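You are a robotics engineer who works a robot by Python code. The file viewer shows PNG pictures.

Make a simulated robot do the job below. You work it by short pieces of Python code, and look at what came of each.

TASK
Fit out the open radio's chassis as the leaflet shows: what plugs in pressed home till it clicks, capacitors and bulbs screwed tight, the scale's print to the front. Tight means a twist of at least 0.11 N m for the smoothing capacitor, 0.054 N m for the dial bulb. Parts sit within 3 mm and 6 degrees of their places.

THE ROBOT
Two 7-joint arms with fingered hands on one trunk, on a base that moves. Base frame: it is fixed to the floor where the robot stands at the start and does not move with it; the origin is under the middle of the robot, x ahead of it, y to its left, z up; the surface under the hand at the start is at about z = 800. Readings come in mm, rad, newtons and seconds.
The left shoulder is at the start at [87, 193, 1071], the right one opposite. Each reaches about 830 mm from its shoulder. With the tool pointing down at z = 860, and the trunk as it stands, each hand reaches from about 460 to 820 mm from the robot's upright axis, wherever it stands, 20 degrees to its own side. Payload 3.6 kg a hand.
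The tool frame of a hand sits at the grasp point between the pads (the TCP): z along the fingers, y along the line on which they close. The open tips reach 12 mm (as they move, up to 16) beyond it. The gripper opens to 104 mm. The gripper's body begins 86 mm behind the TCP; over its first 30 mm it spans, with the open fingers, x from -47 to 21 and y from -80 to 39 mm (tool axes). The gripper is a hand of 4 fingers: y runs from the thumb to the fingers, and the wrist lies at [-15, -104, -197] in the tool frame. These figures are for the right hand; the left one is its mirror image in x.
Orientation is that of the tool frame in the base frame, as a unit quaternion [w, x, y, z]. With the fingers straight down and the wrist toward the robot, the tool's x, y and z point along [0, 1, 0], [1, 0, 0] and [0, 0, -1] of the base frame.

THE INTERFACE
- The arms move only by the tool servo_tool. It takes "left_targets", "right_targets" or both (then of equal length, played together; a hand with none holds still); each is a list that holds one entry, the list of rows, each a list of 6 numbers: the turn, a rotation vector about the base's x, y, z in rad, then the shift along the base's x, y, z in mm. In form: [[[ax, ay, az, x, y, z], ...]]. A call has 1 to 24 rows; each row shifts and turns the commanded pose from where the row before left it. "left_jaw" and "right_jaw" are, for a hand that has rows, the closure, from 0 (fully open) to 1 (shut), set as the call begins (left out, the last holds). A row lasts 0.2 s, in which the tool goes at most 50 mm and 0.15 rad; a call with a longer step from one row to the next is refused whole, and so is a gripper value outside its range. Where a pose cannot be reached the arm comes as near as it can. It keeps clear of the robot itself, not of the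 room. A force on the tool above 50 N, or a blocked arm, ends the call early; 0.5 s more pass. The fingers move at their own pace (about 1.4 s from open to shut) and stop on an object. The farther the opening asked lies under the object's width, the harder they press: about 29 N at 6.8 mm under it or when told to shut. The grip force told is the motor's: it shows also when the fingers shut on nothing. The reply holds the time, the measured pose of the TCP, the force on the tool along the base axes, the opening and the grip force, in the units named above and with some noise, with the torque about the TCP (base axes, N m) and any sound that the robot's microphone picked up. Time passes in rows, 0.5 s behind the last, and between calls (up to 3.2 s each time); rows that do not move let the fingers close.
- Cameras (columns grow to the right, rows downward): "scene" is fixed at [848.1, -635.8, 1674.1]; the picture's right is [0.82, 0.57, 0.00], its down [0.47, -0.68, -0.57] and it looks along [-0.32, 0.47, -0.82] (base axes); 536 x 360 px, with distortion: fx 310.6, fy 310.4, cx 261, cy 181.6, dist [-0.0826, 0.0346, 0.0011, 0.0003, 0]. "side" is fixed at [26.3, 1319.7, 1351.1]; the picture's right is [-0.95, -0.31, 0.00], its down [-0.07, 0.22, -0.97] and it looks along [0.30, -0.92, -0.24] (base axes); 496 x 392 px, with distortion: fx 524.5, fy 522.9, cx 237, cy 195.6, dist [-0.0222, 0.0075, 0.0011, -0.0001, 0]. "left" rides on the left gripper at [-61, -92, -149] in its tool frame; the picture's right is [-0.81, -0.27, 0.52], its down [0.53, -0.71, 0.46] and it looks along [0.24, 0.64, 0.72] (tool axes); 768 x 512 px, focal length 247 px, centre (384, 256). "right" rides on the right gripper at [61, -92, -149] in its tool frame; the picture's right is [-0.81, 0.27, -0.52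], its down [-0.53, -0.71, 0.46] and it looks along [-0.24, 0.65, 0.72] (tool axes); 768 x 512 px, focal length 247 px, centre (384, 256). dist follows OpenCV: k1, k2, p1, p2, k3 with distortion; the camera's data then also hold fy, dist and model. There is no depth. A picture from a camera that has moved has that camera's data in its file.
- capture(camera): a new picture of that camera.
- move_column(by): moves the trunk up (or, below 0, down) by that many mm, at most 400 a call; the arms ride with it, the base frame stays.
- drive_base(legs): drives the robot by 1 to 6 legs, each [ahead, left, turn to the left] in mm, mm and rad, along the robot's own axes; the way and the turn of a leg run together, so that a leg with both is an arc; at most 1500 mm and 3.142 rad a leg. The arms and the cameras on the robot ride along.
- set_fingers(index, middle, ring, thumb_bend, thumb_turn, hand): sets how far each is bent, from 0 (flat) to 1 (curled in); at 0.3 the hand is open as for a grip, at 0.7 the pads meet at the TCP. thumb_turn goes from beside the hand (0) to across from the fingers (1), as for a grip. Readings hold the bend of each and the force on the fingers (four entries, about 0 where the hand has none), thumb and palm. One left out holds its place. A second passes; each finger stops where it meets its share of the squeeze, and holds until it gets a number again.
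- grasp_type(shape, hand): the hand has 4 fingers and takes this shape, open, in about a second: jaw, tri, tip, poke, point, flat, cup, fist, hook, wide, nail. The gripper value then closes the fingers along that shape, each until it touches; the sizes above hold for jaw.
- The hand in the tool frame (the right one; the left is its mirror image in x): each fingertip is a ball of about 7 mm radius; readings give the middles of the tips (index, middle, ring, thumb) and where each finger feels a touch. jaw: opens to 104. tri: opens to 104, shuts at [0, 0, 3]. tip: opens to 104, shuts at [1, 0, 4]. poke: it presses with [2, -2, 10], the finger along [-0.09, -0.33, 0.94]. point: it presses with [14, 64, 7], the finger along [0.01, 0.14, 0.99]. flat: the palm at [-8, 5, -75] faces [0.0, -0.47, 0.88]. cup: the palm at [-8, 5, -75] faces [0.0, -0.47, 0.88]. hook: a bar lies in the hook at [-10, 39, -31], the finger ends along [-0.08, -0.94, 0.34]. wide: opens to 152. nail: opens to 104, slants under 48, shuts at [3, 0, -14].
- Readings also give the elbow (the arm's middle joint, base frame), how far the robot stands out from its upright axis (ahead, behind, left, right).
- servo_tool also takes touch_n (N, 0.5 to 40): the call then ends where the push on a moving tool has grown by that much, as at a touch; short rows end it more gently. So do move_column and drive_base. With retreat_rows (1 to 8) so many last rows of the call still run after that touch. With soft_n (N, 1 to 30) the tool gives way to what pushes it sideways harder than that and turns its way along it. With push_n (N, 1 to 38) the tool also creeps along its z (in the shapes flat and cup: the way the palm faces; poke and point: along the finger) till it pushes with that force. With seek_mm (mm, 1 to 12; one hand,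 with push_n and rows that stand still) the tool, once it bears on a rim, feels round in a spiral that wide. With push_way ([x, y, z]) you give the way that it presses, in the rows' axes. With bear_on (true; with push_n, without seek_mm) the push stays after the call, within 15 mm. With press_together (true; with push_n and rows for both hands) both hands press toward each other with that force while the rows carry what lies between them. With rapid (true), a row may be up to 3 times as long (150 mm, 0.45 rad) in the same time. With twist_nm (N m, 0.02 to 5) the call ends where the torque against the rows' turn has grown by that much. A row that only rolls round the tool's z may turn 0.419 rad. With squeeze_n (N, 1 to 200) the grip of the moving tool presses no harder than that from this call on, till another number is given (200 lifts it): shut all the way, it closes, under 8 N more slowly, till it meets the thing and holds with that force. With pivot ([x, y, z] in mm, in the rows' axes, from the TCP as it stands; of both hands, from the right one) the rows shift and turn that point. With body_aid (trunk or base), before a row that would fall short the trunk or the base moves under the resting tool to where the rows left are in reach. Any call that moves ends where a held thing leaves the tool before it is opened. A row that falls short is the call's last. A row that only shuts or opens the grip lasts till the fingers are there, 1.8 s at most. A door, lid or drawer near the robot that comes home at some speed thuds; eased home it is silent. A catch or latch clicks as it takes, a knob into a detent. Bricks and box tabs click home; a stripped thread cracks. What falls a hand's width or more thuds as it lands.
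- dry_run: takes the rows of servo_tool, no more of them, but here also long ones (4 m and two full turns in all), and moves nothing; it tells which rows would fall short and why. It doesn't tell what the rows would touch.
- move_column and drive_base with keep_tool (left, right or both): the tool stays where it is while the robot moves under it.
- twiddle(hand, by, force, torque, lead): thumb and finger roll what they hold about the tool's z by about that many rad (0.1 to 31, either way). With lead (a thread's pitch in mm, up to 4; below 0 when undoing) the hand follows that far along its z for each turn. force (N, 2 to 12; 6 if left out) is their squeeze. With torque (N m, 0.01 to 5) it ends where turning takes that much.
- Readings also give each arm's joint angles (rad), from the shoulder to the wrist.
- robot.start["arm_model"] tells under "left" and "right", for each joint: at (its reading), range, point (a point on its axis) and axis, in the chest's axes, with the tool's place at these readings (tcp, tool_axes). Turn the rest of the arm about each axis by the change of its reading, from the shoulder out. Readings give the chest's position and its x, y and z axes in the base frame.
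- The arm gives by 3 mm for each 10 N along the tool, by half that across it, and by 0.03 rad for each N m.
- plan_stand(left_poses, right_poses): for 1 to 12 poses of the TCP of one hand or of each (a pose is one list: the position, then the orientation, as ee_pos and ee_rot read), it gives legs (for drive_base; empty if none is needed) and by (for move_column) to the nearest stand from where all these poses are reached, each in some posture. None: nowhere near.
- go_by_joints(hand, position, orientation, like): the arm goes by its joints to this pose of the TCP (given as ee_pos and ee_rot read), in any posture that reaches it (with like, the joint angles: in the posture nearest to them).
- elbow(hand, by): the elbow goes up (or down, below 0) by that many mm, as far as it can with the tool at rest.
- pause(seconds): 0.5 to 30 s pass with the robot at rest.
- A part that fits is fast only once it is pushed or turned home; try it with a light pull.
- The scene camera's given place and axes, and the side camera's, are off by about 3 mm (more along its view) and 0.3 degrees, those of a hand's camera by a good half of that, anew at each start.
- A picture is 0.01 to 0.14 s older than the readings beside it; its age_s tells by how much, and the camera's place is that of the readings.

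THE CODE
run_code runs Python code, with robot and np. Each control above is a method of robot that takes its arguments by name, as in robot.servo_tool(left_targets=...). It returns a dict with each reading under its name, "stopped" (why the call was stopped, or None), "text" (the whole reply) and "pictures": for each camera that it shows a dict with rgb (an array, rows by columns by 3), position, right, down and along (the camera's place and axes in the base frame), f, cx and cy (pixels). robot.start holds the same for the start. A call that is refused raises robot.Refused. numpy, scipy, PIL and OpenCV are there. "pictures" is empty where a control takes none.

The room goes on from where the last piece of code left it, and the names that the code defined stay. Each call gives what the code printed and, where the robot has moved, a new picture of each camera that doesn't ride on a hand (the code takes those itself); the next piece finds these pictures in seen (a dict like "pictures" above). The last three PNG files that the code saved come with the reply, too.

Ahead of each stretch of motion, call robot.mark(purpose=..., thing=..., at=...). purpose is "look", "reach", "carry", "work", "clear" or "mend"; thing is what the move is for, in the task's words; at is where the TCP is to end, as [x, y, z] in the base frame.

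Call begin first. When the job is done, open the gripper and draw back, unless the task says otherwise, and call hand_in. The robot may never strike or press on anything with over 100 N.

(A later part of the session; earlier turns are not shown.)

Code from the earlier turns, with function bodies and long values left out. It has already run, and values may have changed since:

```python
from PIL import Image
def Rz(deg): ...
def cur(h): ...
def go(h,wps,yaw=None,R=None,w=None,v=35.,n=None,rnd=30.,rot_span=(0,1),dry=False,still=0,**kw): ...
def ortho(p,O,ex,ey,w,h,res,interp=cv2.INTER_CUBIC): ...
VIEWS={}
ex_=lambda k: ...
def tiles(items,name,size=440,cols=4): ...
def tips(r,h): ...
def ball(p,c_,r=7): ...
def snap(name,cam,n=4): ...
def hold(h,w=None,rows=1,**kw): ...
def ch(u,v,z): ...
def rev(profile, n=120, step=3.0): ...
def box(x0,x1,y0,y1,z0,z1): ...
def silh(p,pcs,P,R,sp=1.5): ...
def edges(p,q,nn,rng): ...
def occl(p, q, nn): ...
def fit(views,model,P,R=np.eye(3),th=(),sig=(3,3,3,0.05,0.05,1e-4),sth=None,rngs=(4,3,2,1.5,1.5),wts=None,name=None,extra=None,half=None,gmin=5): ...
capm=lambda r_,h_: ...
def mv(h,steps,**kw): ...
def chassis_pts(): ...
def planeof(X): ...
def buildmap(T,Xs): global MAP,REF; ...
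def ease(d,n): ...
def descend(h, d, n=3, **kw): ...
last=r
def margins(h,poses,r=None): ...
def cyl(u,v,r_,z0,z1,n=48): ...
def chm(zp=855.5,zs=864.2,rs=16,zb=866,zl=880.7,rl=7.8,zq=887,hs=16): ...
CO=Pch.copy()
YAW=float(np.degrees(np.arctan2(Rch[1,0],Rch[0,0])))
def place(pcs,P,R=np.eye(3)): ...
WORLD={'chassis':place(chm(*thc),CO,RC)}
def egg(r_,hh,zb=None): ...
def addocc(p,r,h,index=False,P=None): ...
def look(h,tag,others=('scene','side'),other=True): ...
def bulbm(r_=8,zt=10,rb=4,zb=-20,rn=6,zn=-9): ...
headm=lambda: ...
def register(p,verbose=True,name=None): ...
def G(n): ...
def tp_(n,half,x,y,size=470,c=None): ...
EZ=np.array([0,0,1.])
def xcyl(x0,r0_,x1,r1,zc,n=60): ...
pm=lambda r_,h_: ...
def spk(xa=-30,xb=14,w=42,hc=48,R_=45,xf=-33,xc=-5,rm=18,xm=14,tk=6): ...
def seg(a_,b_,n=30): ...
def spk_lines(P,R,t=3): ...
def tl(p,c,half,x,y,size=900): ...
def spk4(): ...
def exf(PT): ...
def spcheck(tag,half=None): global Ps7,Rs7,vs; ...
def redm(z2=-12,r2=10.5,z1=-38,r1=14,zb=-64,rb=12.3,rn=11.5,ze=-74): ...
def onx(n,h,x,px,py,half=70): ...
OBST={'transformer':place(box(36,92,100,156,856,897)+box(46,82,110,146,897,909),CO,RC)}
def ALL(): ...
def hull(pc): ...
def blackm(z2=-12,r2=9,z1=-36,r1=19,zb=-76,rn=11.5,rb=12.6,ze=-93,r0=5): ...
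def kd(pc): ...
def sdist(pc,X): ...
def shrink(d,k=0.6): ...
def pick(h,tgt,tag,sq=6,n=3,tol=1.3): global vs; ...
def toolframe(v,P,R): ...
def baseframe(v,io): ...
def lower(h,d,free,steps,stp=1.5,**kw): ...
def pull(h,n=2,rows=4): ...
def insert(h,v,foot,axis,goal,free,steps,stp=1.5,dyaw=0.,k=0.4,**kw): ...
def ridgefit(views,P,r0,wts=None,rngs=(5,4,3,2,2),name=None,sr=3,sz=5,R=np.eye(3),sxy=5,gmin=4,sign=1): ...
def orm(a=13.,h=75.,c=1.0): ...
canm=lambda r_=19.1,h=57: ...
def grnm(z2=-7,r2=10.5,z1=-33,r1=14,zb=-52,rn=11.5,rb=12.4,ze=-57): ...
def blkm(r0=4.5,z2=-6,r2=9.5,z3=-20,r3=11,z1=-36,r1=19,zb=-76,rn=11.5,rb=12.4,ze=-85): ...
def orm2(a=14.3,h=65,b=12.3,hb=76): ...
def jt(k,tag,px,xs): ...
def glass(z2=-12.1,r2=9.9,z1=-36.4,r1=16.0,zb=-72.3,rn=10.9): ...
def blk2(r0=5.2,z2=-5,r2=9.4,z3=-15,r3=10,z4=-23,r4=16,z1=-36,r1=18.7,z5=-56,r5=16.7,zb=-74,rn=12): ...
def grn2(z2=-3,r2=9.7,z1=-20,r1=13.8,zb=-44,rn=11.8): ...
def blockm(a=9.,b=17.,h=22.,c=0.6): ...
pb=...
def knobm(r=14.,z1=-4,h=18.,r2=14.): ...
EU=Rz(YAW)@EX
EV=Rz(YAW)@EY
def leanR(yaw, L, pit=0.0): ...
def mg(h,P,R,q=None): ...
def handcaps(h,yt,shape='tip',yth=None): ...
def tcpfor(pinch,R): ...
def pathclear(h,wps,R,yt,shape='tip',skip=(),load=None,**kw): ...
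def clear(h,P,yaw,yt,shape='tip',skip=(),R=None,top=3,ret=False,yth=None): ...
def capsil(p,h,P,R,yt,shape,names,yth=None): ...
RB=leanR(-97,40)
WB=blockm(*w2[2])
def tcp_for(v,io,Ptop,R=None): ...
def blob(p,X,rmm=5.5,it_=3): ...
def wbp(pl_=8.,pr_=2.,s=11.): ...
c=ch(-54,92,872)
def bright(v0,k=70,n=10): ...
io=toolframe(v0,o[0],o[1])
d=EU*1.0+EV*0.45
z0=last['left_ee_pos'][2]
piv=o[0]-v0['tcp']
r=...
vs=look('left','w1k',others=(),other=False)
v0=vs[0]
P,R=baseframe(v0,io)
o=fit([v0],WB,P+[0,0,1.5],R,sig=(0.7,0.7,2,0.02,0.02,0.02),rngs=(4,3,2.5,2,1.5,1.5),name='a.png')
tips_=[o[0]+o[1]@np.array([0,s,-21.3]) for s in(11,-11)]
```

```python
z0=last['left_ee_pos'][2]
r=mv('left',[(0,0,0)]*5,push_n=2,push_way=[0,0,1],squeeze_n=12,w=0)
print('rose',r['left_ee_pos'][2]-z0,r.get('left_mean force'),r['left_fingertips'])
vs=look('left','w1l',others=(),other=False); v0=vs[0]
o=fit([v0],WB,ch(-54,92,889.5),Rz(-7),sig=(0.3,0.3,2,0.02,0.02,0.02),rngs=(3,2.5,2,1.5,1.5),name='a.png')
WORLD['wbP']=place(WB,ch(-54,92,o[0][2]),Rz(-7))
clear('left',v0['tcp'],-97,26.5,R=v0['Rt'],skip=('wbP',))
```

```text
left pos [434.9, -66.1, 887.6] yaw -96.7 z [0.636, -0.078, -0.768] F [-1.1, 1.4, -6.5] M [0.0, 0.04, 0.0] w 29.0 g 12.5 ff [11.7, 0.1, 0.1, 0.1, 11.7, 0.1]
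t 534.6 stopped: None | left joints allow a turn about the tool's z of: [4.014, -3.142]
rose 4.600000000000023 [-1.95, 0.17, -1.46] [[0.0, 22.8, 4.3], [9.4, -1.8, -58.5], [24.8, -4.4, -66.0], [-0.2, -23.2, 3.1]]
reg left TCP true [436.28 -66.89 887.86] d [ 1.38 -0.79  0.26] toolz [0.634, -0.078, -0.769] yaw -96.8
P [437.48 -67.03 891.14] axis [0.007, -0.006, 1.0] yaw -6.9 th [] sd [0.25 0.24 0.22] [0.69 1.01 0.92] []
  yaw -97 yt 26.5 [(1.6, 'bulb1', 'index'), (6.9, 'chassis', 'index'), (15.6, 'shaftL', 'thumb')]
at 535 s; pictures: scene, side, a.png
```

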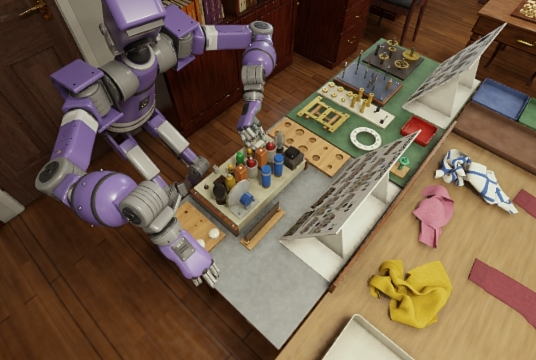

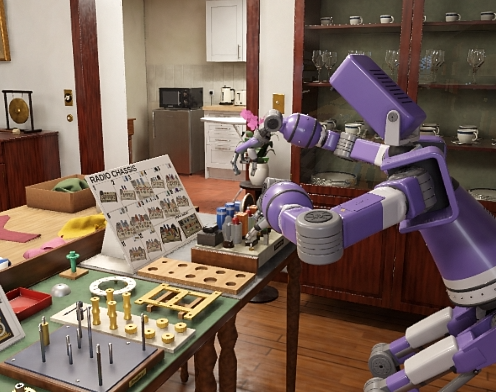

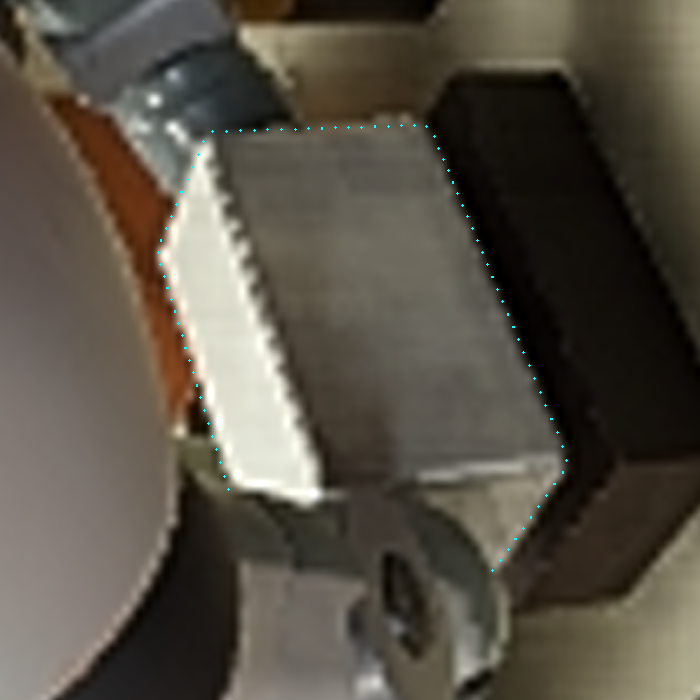

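```python
robot.mark(purpose='clear',thing='white block',at=[425,-67,950])
r=hold('left',w=38.5); print(r['left_fingertips'],r['left_touch'] if 'left_touch' in r else None)
vs=look('left','w1m',others=(),other=False); v0=vs[0]
for n in('w1kh','w1lh','w1mh'):
    p=addocc(G(n),VIEWS[n]['read'],'left',P=G(n)['tcp'])
    o=fit([p],WB,ch(-54,92,890),Rz(-7),sig=(0.1,0.1,2,0.005,0.005,0.005),rngs=(3,2.5,2,1.5,1.5))
c=ch(-58,105,870)
pts=np.vstack([seg(ch(u0,v0_,z),ch(u1,v1,z),20) for z in(867.3,) for u0,v0_,u1,v1 in((-62.5,74.6,-62.5,109.4),(-62.5,109.4,-45.5,109.4),(-66,71,-66,113),(-66,113,-42,113))])
q=bright(v0,110)
tiles([(q,c,28,None),(q,c,28,pts)],'b.png',900,2)
```

```text
left pos [434.9, -66.1, 887.7] yaw -96.7 z [0.636, -0.078, -0.768] F [-1.4, -0.6, 0.2] M [0.02, 0.02, 0.04] w 38.4 g 0.2 ff [0.1, 0.0, 0.1, 0.0, 0.0, 0.0]
t 536.5 stopped: None | left joints allow a turn about the tool's z of: [4.014, -3.316]
[[-0.5, 27.4, 3.8], [8.7, -4.8, -47.8], [25.3, -6.0, -57.3], [0.8, -27.1, 2.7]] None
reg left TCP true [436.47 -66.88 887.91] d [ 1.57 -0.78  0.21] toolz [0.635, -0.077, -0.769] yaw -96.7
P [437.25 -67.17 890.12] axis [0.001, -0.0, 1.0] yaw -7.1 th [] sd [0.1  0.09 0.12] [0.26 0.28 0.28] []
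P [437.31 -67.12 891.12] axis [0.0, -0.001, 1.0] yaw -7.0 th [] sd [0.1  0.09 0.14] [0.27 0.28 0.28] []
P [437.31 -67.12 891.06] axis [0.0, -0.0, 1.0] yaw -7.0 th [] sd [0.1  0.09 0.14] [0.27 0.28 0.28] []
at 537 s; pictures: scene, side, b.png
```

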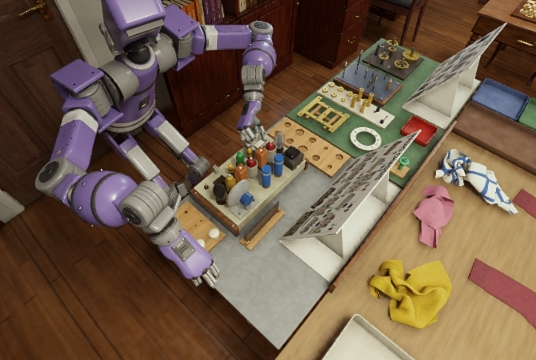

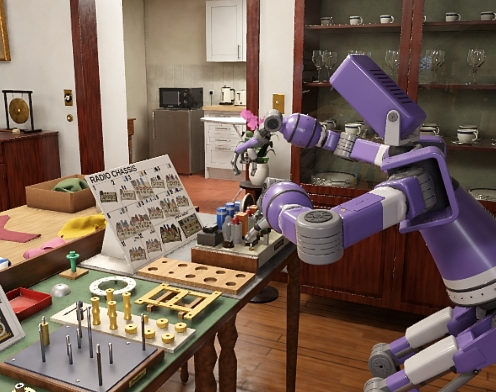

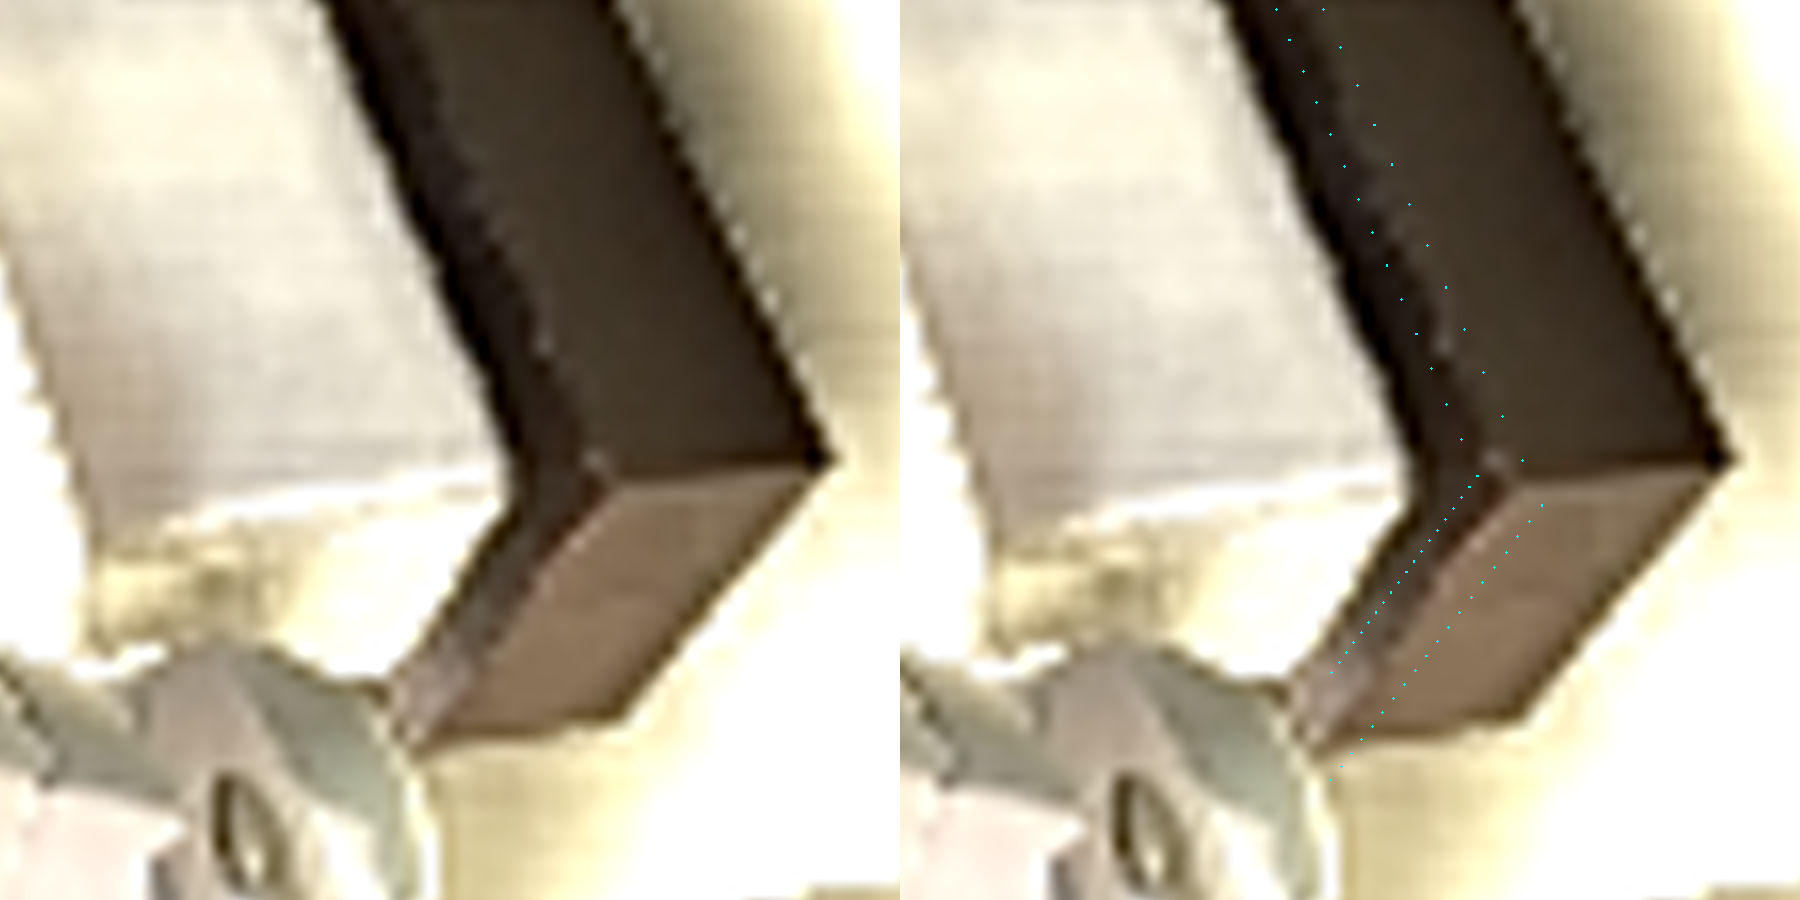

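```python
def sockm(a=12.,b=21.,h=10.8): return box(-a,a,-b,b,-h,0)
VS_=[G(n) for n in('w1ch','w0l','o2ch','c3dh','c3ch','w0r')]
sk=fit(VS_,sockm,ch(-54,92,867.3),Rz(-7),th=(12,21,10.8),sth=(1,1,1),sig=(1,1,1,0.001,0.001,0.005),name='a.png',rngs=(2.5,2,1.5,1.5))
print((sk[0]-ch(0,0,0))@Rz(YAW))
ims=[]
for n in('w1jh','w1kh','w1lh','w1mh'):
    p=G(n); q=dict(p); q['rgb']=np.clip((p['rgb']/150.)**0.7*255,0,255).astype(np.uint8)
    O=ch(-62.5,116,895); ims.append(ortho(q,O,-EV,-EZ,48,42,0.1))
im=np.hstack(ims).copy()
for z in(889.3,867.3,856.5): im[int((895-z)/0.1),::6]=(0,255,255)
Image.fromarray(im).save('b.png')
```

```text
P [437.28 -67.09 867.7 ] axis [-0.0, 0.0, 1.0] yaw -7.0 th [11.73 19.84 11.35] sd [0.09 0.08 0.21] [0.06 0.06 0.21] [0.09 0.09 0.28]
[-54.    92.06 867.7 ]
at 537 s; pictures: a.png, b.png
```

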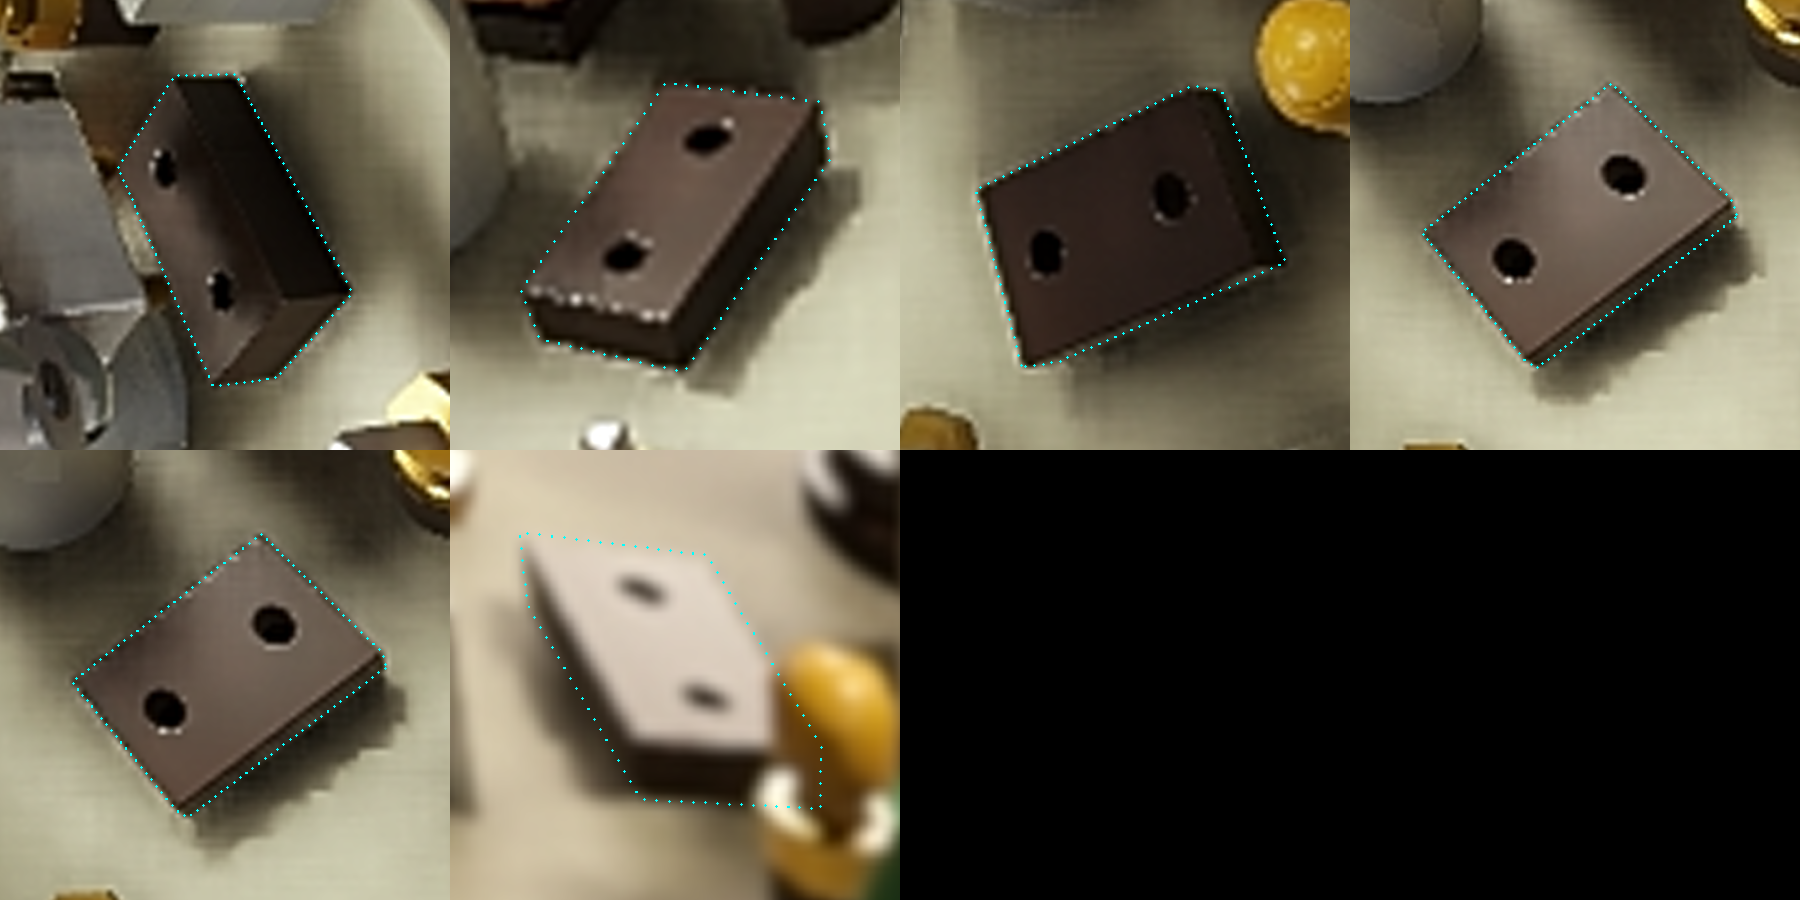

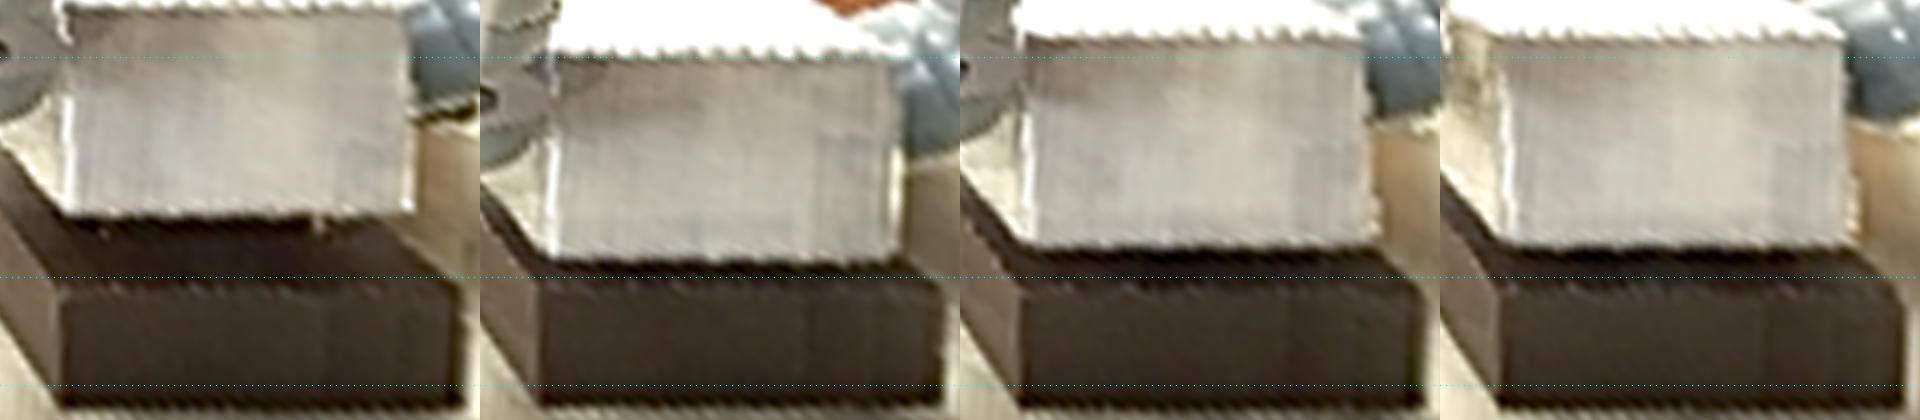

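```python
robot.mark(purpose='work',thing='white block',at=[435.5,-67,885])
r=hold('left',w=0,squeeze_n=22)
z0=last['left_ee_pos'][2]
r=mv('left',[(0,0,-1.2)]*12,touch_n=15)
print('sank',z0-r['left_ee_pos'][2])
vs=look('left','w1n',others=(),other=False); v0=vs[0]
o=fit([v0],WB,ch(-54,92,890),Rz(-7),sig=(0.1,0.1,2,0.005,0.005,0.005),rngs=(3,2.5,2,1.5,1.5))
def front(names,u=-62.5,vc=92,zs=(889.3,867.3,856.5)):
    ims=[]
    for n in names:
        p=G(n); q=dict(p); q['rgb']=np.clip((p['rgb']/150.)**0.7*255,0,255).astype(np.uint8)
        ims.append(ortho(q,ch(u,vc+24,895),-EV,-EZ,48,42,0.1))
    im=np.hstack(ims).copy()
    for z in zs: im[int((895-z)/0.1),::6]=(0,255,255)
    Image.fromarray(im).save('b.png')
front(('w1kh','w1mh','w1nh'))
```

```text
left pos [434.9, -66.5, 887.4] yaw -96.7 z [0.636, -0.078, -0.768] F [0.3, -1.4, -0.8] M [-0.02, 0.03, 0.0] w 29.0 g 22.3 ff [20.4, 0.0, 0.0, 0.1, 18.8, 0.0]
t 537.8 stopped: None | left joints allow a turn about the tool's z of: [4.014, -3.316]
left pos [433.4, -67.9, 886.4] yaw -96.6 z [0.644, -0.08, -0.761] F [0.1, -1.3, 2.4] M [0.01, -0.01, 0.0] w 28.5 g 22.1 ff [21.2, 0.0, 0.1, 0.0, 19.7, 0.0]
t 540.6 stopped: stopped in row 11 (left hand): the force on the tool changed by as much as was asked; the commanded pose now lies on the row's line, as far along as the tool got | left joints allow a turn about the tool's z of: [4.014, -3.316] / stopped in row 11 (left hand): the force on the tool changed by as much as was asked; the commanded pose now lies on the row's line, as far along as the tool got
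sank 1.0
reg left TCP true [435.16 -67.17 886.32] d [ 1.76  0.73 -0.08] toolz [0.643, -0.079, -0.762] yaw -96.6
P [437.25 -67.17 890.11] axis [0.001, -0.0, 1.0] yaw -7.0 th [] sd [0.1  0.09 0.12] [0.26 0.28 0.28] []
at 541 s; pictures: scene, side, b.png
```

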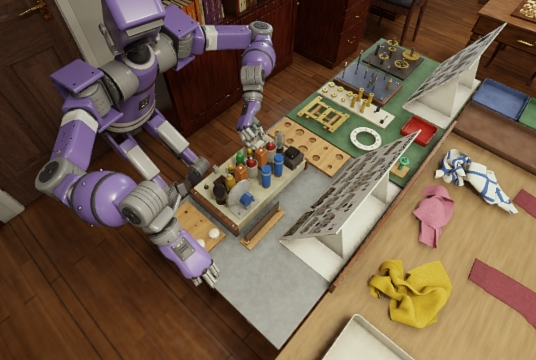

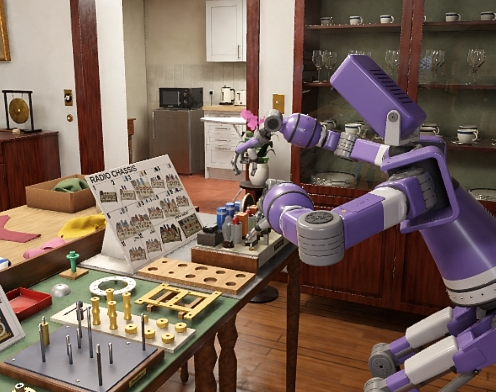

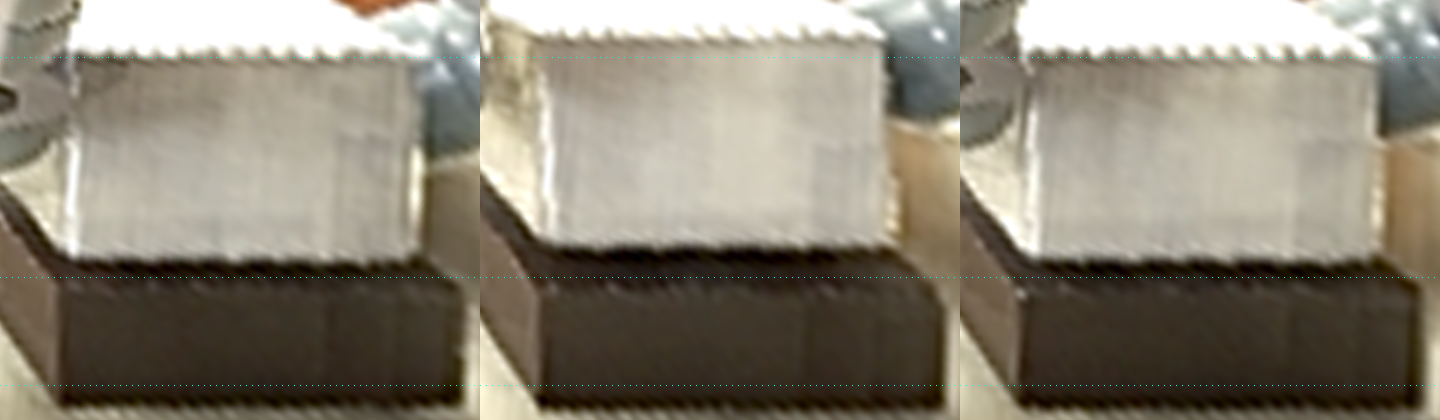

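```python
WORLD['wbP']=place(WB,ch(-54,92,890.1),Rz(-7))
for k,vv in((8,92),(9,-92)): WORLD['chassis'][k]=place(sockm(11.75,19.85,11.1),ch(-54,vv,867.7),Rz(-7))[0]
robot.mark(purpose='clear',thing='white block',at=[425,-67,950])
r=hold('left',w=38.5)
TP=tcpfor((427.6,-449,830.5),RB)
robot.mark(purpose='reach',thing='purple block',at=[float(x) for x in TP])
P,_=cur('left')
W1=[P+[-6,1,30],(402,-85,945),(402,-360,935),(420,-447,905),TP+[-0.8,-0.8,24]]
pathclear('left',W1,RB,26.5,rnd=30,v=30,skip=('wbP',))
r=go('left',W1,R=RB,rnd=30,v=30)
vs=look('left','p1a',others=('scene',),other=False)
p2=fit([vs[0],G('w1ah'),G('y1ch'),G('k3ch'),G('k3eh')],lambda a,b,h:blockm(a,b,h,1.5),pb[0],pb[1],th=pb[2],sth=(0.5,0.5,1),sig=(2,2,2,0.003,0.003,0.03),name='a.png')
print(vs[0]['Rt'].T@(p2[0]-[0,0,7]-vs[0]['tcp']),r['left_fingertips'])
```

```text
left pos [434.5, -66.6, 882.9] yaw -96.7 z [0.636, -0.078, -0.768] F [0.8, 0.3, 0.2] M [-0.03, -0.01, 0.02] w 38.4 g 0.1 ff [0.0, 0.0, 0.1, 0.0, 0.0, 0.0]
t 541.9 stopped: None | left joints allow a turn about the tool's z of: [4.014, -3.316]
[(6, 'bulb1', 'index'), (11, 'bulb1', 'index'), (21, 'bulb1', 'index'), (33, 'bulb1', 'index'), (28, 'grnP', 'index'), (22, 'grnP', 'index'), (25, 'grnP', 'thumb'), (17, 'grnP', 'thumb'), (26, 'grnP', 'thumb'), (29, 'bulb2', 'thumb'), (37, 'blkP', 'index'), (38, 'blkP', 'thumb'), (30, 'blkP', 'thumb'), (33, 'blkP', 'thumb'), (44, 'blkP', 'thumb'), (57, 'blkP', 'thumb'), (67, 'pb', 'index'), (56, 'pb', 'index'), (42, 'pb', 'index'), (27, 'pb', 'thumb'), (15, 'pb', 'thumb')]
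left pos [424.0, -447.7, 857.3] yaw -97.0 z [0.639, -0.077, -0.765] F [-0.2, -0.1, -0.2] M [0.01, 0.0, 0.02] w 38.9 g 0.1 ff [0.0, 0.0, 0.1, 0.0, 0.0, 0.0]
t 546.6 stopped: None | left joints allow a turn about the tool's z of: [0.698, -1.396]
reg left TCP true [ 425.02 -448.1   859.33] d [ 1.02 -0.4   2.03] toolz [0.638, -0.078, -0.766] yaw -97.0
P [ 427.36 -448.38  838.62] axis [0.001, 0.001, 1.0] yaw -7.8 th [ 8.37 12.38 22.82] sd [0.14 0.2  0.2 ] [0.17 0.17 0.82] [0.11 0.13 0.29]
[-16.01  -0.01  22.73] [[-0.7, 27.3, 3.8], [7.9, -3.4, -48.3], [24.6, -7.2, -56.0], [-0.5, -27.1, 2.6]]
at 547 s; pictures: scene, side, a.png
```

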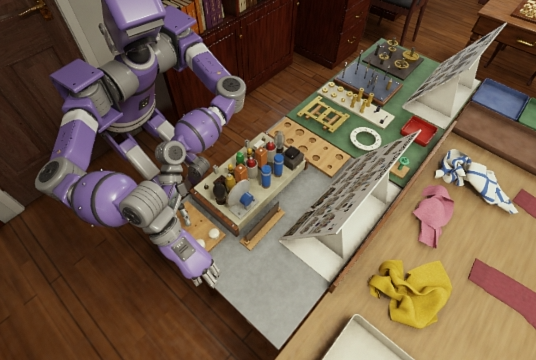

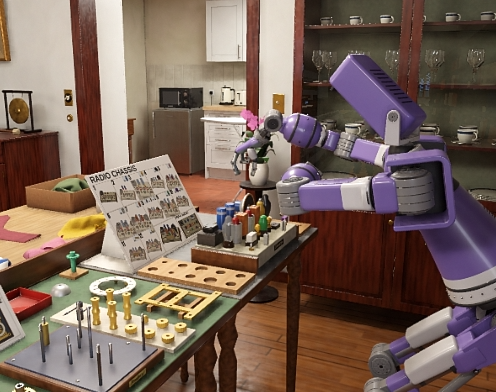

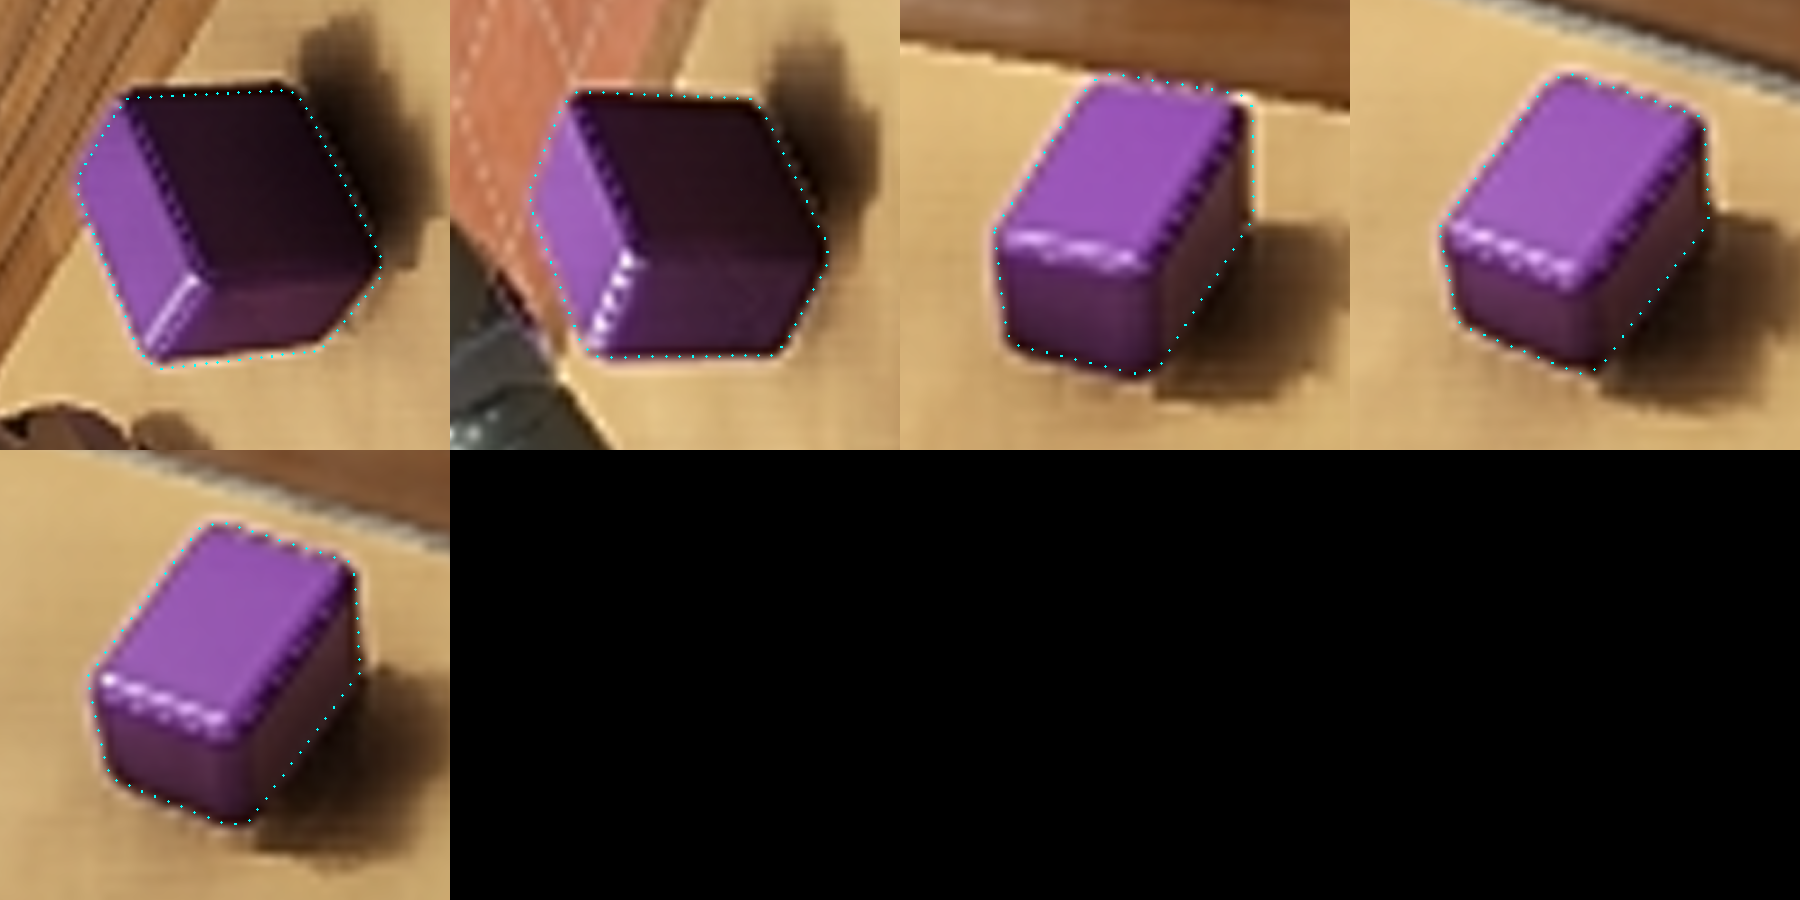

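```python
PB=blockm(*p2[2],1.5); HP=p2[2][2]
o=fit([vs[0]],PB,p2[0],Rz(-7.2),sig=(1,1,0.5,0.003,0.003,0.01))
tgt=o[0]-[0,0,7]-vs[0]['Rt']@np.array([0,0,3.4])
r=descend('left',shrink(tgt-vs[0]['tcp'],0.4),n=3,w=34)
vs=look('left','p1b1',others=(),other=False)
o=fit([vs[0]],PB,o[0],o[1],sig=(1.5,1.5,0.5,0.003,0.003,0.01))
pin=vs[0]['Rt'].T@(o[0]-[0,0,7]-vs[0]['tcp']); print('pinch point in tool',pin, 'in chassis axes',(vs[0]['Rt']@(pin-[0,0,3.4]))@Rz(YAW))
assert r['stopped'] is None and np.abs(pin-[0,0,3.4]).max()<2.0
r=hold('left',w=0,squeeze_n=14); print(r['left_fingertips'])
vs=look('left','p1b2',others=(),other=False)
o=fit([vs[0]],PB,o[0],o[1],sig=(1.5,1.5,0.3,0.02,0.02,0.03),name='a.png')
io=toolframe(vs[0],o[0],o[1]); print(io[0], vs[0]['Rt'].T@(o[0]-[0,0,7]-vs[0]['tcp']))
```

```text
P [ 426.79 -448.89  838.97] axis [0.0, 0.0, 1.0] yaw -7.2 th [] sd [0.46 0.37 0.33] [0.17 0.17 0.55] []
left pos [425.2, -450.4, 833.2] yaw -97.0 z [0.639, -0.075, -0.765] F [-0.4, -0.3, -0.3] M [0.0, 0.02, 0.0] w 31.5 g 0.2 ff [0.0, 0.1, 0.0, 0.0, 0.0, 0.0]
t 547.7 stopped: None | left joints allow a turn about the tool's z of: [0.698, -1.396]
reg left TCP true [ 427.01 -450.2   834.22] d [1.81 0.2  1.02] toolz [0.638, -0.078, -0.766] yaw -97.0
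P [ 426.44 -448.66  838.52] axis [0.0, 0.0, 1.0] yaw -7.2 th [] sd [0.53 0.43 0.31] [0.17 0.17 0.56] []
pinch point in tool [-2.32 -1.46  1.58] in chassis axes [-2.95  1.47 -0.1 ]
Traceback (most recent call last):
  File "code173", line 8, in <module>
    assert r['stopped'] is None and np.abs(pin-[0,0,3.4]).max()<2.0
           ^^^^^^^^^^^^^^^^^^^^^^^^^^^^^^^^^^^^^^^^^^^^^^^^^^^^^^^^
AssertionError
at 548 s; pictures: scene, side
```

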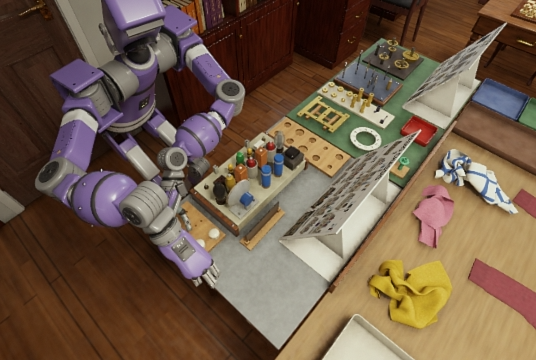

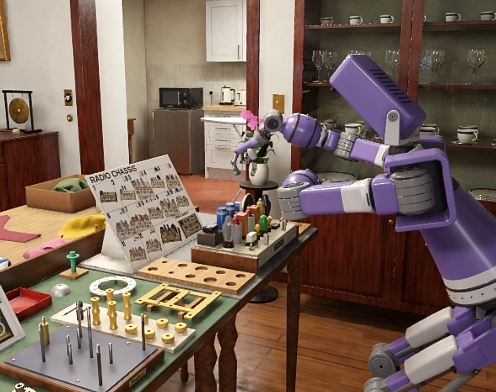

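```python
d=EU*-1.6+EV*1.2
r=mv('left',[(d[0],d[1],0)]+[(0,0,0)]*4,w=0,squeeze_n=14); print(r['left_fingertips'],r['left_touch'])
vs=look('left','p1b2',others=(),other=False); v0=vs[0]
def pinchprior(v0,dz,sig=0.4):
    ft=v0['read'][v0['cam']+'_fingertips']; yc=(ft[0][1]+ft[3][1])/2
    return lambda P,R: np.array([((v0['Rt'].T@(P-R[:,2]*dz-v0['tcp']))[1]-yc)/sig])
o=fit([v0],PB,o[0],o[1],sig=(2,2,0.6,0.02,0.02,0.03),name='a.png',extra=pinchprior(v0,7))
io=toolframe(v0,o[0],o[1]); pin=v0['Rt'].T@(o[0]-[0,0,7]-v0['tcp']); print(io[0],pin,(v0['Rt']@(pin-[0,0,3.6]))@Rz(YAW))
```

```text
left pos [423.1, -447.4, 834.2] yaw -97.0 z [0.639, -0.077, -0.765] F [0.2, 0.1, 0.6] M [0.01, -0.03, 0.0] w 21.1 g 13.8 ff [12.7, 0.1, 0.0, 0.0, 12.8, 0.0]
t 549.2 stopped: None | left joints allow a turn about the tool's z of: [0.698, -1.396]
[[0.1, 18.8, 3.3], [8.2, -2.5, -52.8], [24.0, -6.9, -61.9], [0.1, -17.5, 2.2]] [[0.7, 12.9, 3.9], None, None, [-0.6, -12.7, 2.9]]
reg left TCP true [ 425.1  -447.37  834.31] d [2.   0.03 0.11] toolz [0.637, -0.079, -0.766] yaw -97.0
P [ 427.25 -448.01  837.98] axis [0.0, -0.002, 1.0] yaw -7.0 th [] sd [0.56 0.4  0.3 ] [0.99 1.05 1.6 ] []
[ 4.04  0.37 -1.39] [-0.45  0.37  3.98] [-0.1  -0.37 -0.58]
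at 549 s; pictures: scene, side, a.png
```

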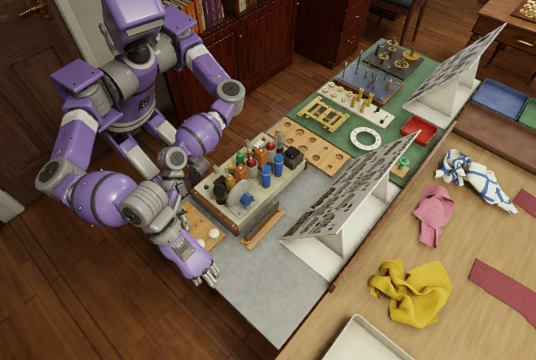

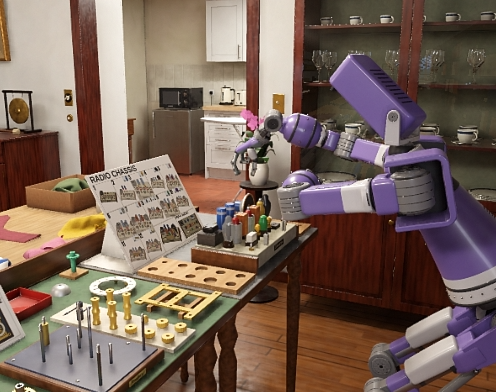

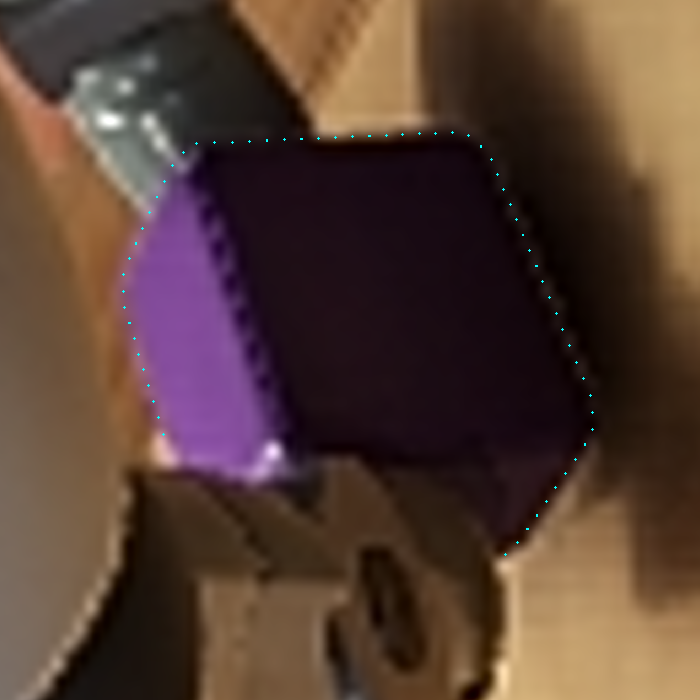

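```python
print(list(OBST), list(WORLD))
print(cur('left'))
print(io)
```

```text
['transformer', 'scale', 'body', 'shaftL', 'shaftR', 'kn1', 'kn2', 'pb'] ['chassis', 'cap1', 'cap2', 'bulb1', 'bulb2', 'spk', 'red2', 'red1', 'can1', 'can2', 'orR', 'orL', 'yelP', 'blkP', 'clrP', 'grnP', 'wbP']
(array([ 423.1, -447.4,  834.2]), array([[ 0.76, -0.12,  0.64],
       [-0.1 , -0.99, -0.08],
       [ 0.64, -0.  , -0.77]]))
(array([ 4.04,  0.37, -1.39]), array([[ 0.77,  0.  ,  0.64],
       [-0.  , -1.  ,  0.  ],
       [ 0.64, -0.  , -0.77]]))
at 549 s; pictures: none, as the robot has not moved
```

```python
OBST.pop('pb',None)
Rb=v0['Rt']@io[1]; print(Rb.round(3), np.degrees(np.arctan2(Rb[1,0],Rb[0,0])))
TS=tcp_for(v0,io,ch(-54,-92,867.7+HP)); print(TS, v0['tcp'], cur('left')[0])
load=np.array([io[0]+io[1]@np.array([a,b,c]) for a in(-8.4,8.4) for b in(-12.4,12.4) for c in(0,-HP-10)])
P0=cur('left')[0]
wps=[P0+[0,0,35],(410,-420,925),(400,-330,930),TS+[-4,0,36],TS+[0,0,19]]
pathclear('left',wps,RB,19.4,load=load,v=30,rnd=20)
go('left',wps,R=RB,v=30,rnd=20,dry=True)
```

```text
[[ 0.99  0.12  0.  ]
 [-0.12  0.99 -0.  ]
 [-0.    0.    1.  ]] -7.005188287223032
[ 412.81 -249.15  886.86] [ 425.1  -447.37  834.31] [ 423.1 -447.4  834.2]
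[(40, 'kn2', 'load'), (41, 'kn2', 'load'), (51, 'kn2', 'load'), (68, 'kn2', 'load'), (72, 'blkP', 'thumb'), (56, 'blkP', 'thumb'), (42, 'blkP', 'thumb'), (32, 'blkP', 'thumb'), (27, 'shaftR', 'load'), (25, 'shaftR', 'load'), (25, 'shaftR', 'load'), (20, 'chassis', 'load'), (9, 'chassis', 'load')]
every row is in reach
left fingertips at the last pose, as now bent (base frame): [[414.0, -268.0, 902.0], [386.0, -244.0, 951.0], [393.0, -241.0, 967.0], [417.0, -233.0, 903.0]]
at 549 s; pictures: scene, side
```

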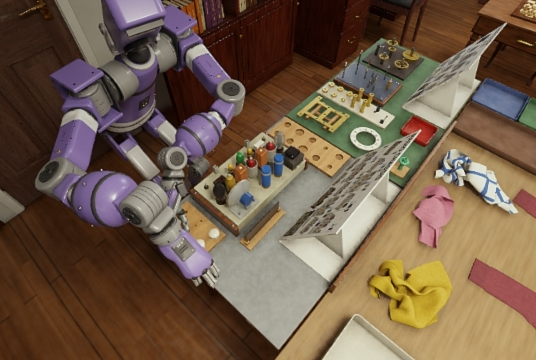

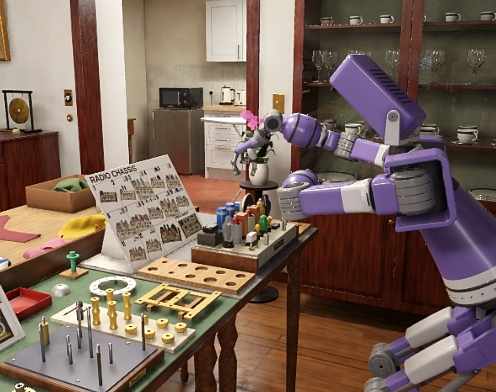

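```python
robot.mark(purpose='carry',thing='purple block',at=[float(x) for x in TS])
wps=[P0+[0,0,40],(410,-420,925),(400,-330,930),TS+[-4,0,36],TS+[0,0,19]]
r=go('left',wps,R=RB,v=28,rnd=18,still=1)
vs=look('left','p2a'); v0=vs[0]
print(v0['tcp'])
Pp=v0['tcp']+v0['Rt']@io[0]; Rp=v0['Rt']@io[1]
print(Pp, Rp[:,2])
Pf,Rf,_=fit([bright(v0,90)]+vs[1:2],PB,Pp,Rp,sig=(1.5,1.5,1.5,0.04,0.04,0.04),extra=pinchprior(v0,7),name='a.png')
def uv(P): d=np.array(P)[:2]-np.array(CO)[:2]; return np.array([d@EU[:2],d@EV[:2]])
print('foot uv',uv(Pf-Rf[:,2]*(HP+10)), 'z',(Pf-Rf[:,2]*(HP+10))[2])
```

```text
left pos [413.0, -251.3, 905.8] yaw -97.0 z [0.639, -0.075, -0.765] F [-0.9, 0.0, -0.6] M [0.0, 0.03, 0.0] w 21.3 g 14.0 ff [12.6, 0.0, 0.1, 0.0, 12.6, 0.0]
t 552.5 stopped: None | left joints allow a turn about the tool's z of: [3.491, -2.618]
reg left TCP true [ 414.   -250.95  905.6 ] d [ 1.    0.35 -0.2 ] toolz [0.637, -0.078, -0.767] yaw -97.1
[ 414.   -250.95  905.6 ]
[ 416.15 -251.6   909.26] [-0. -0.  1.]
P [ 416.98 -251.8   909.03] axis [0.016, 0.002, 1.0] yaw -7.4 th [] sd [0.55 0.4  0.38] [1.36 1.77 1.82] []
foot uv [-52.26 -93.88] z 876.2109271379838
at 552 s; pictures: scene, side, a.png
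```

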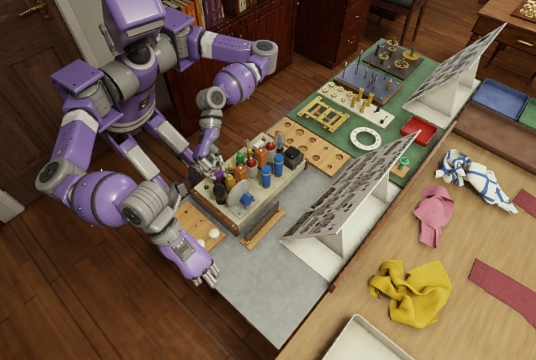

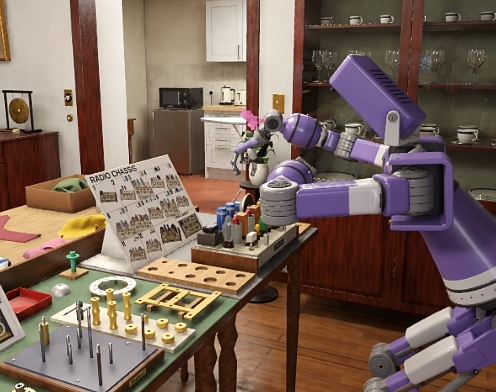

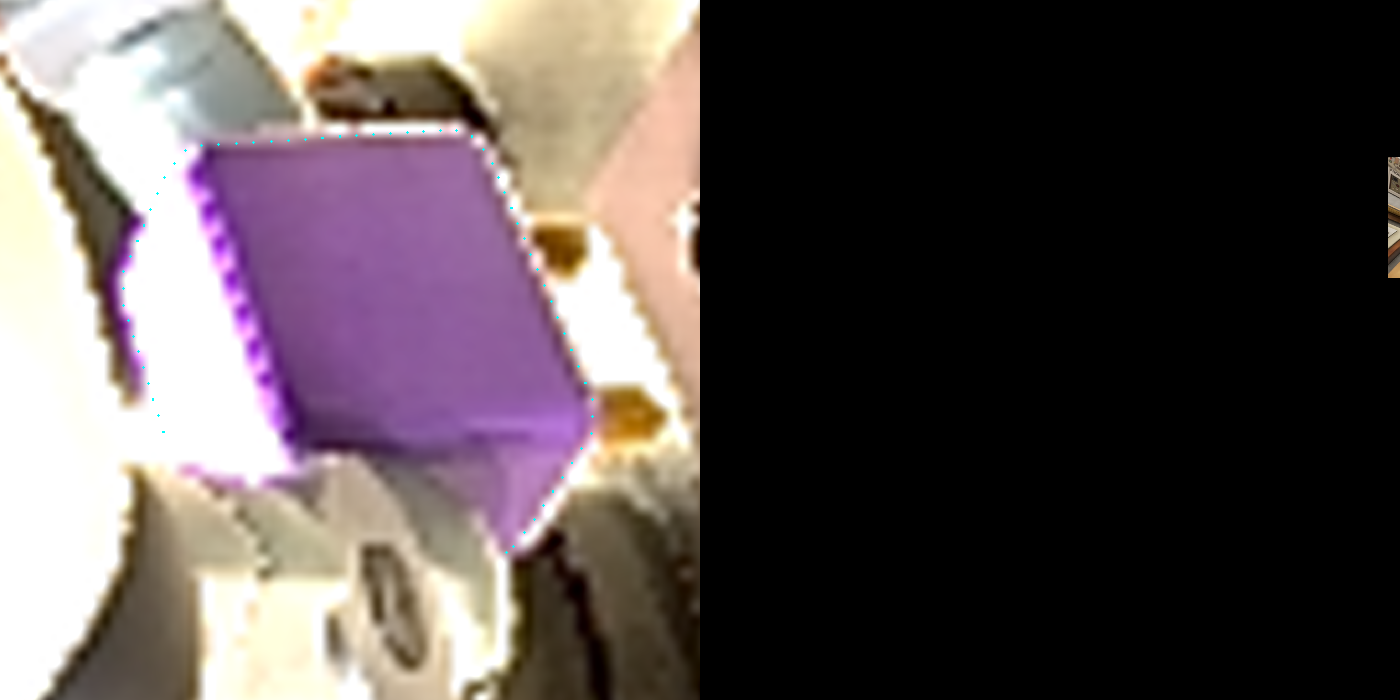

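```python
vb=bright(v0,150,16)
def pinpts(P,R):
    o=[]
    for s in(-7,7):
        for z in np.linspace(0,8,5):
            o+= [P+R@np.array([2.1*np.cos(a),s+2.1*np.sin(a),-HP-z]) for a in np.linspace(0,6.28,10)]
        o.append(P+R@np.array([0,s,-HP-10]))
    return np.array(o)
holes=np.array([ch(-54.1+2.4*np.cos(a),vv+2.4*np.sin(a),867.7) for vv in(-85,-99) for a in np.linspace(0,6.28,14)])
c=ch(-54,-92,878)
tiles([(vb,c,32,np.zeros((0,3))),(vb,c,32,np.vstack([pinpts(Pf,Rf),holes]))],'a.png',700,2)
```

```text
at 552 s; pictures: a.png
```

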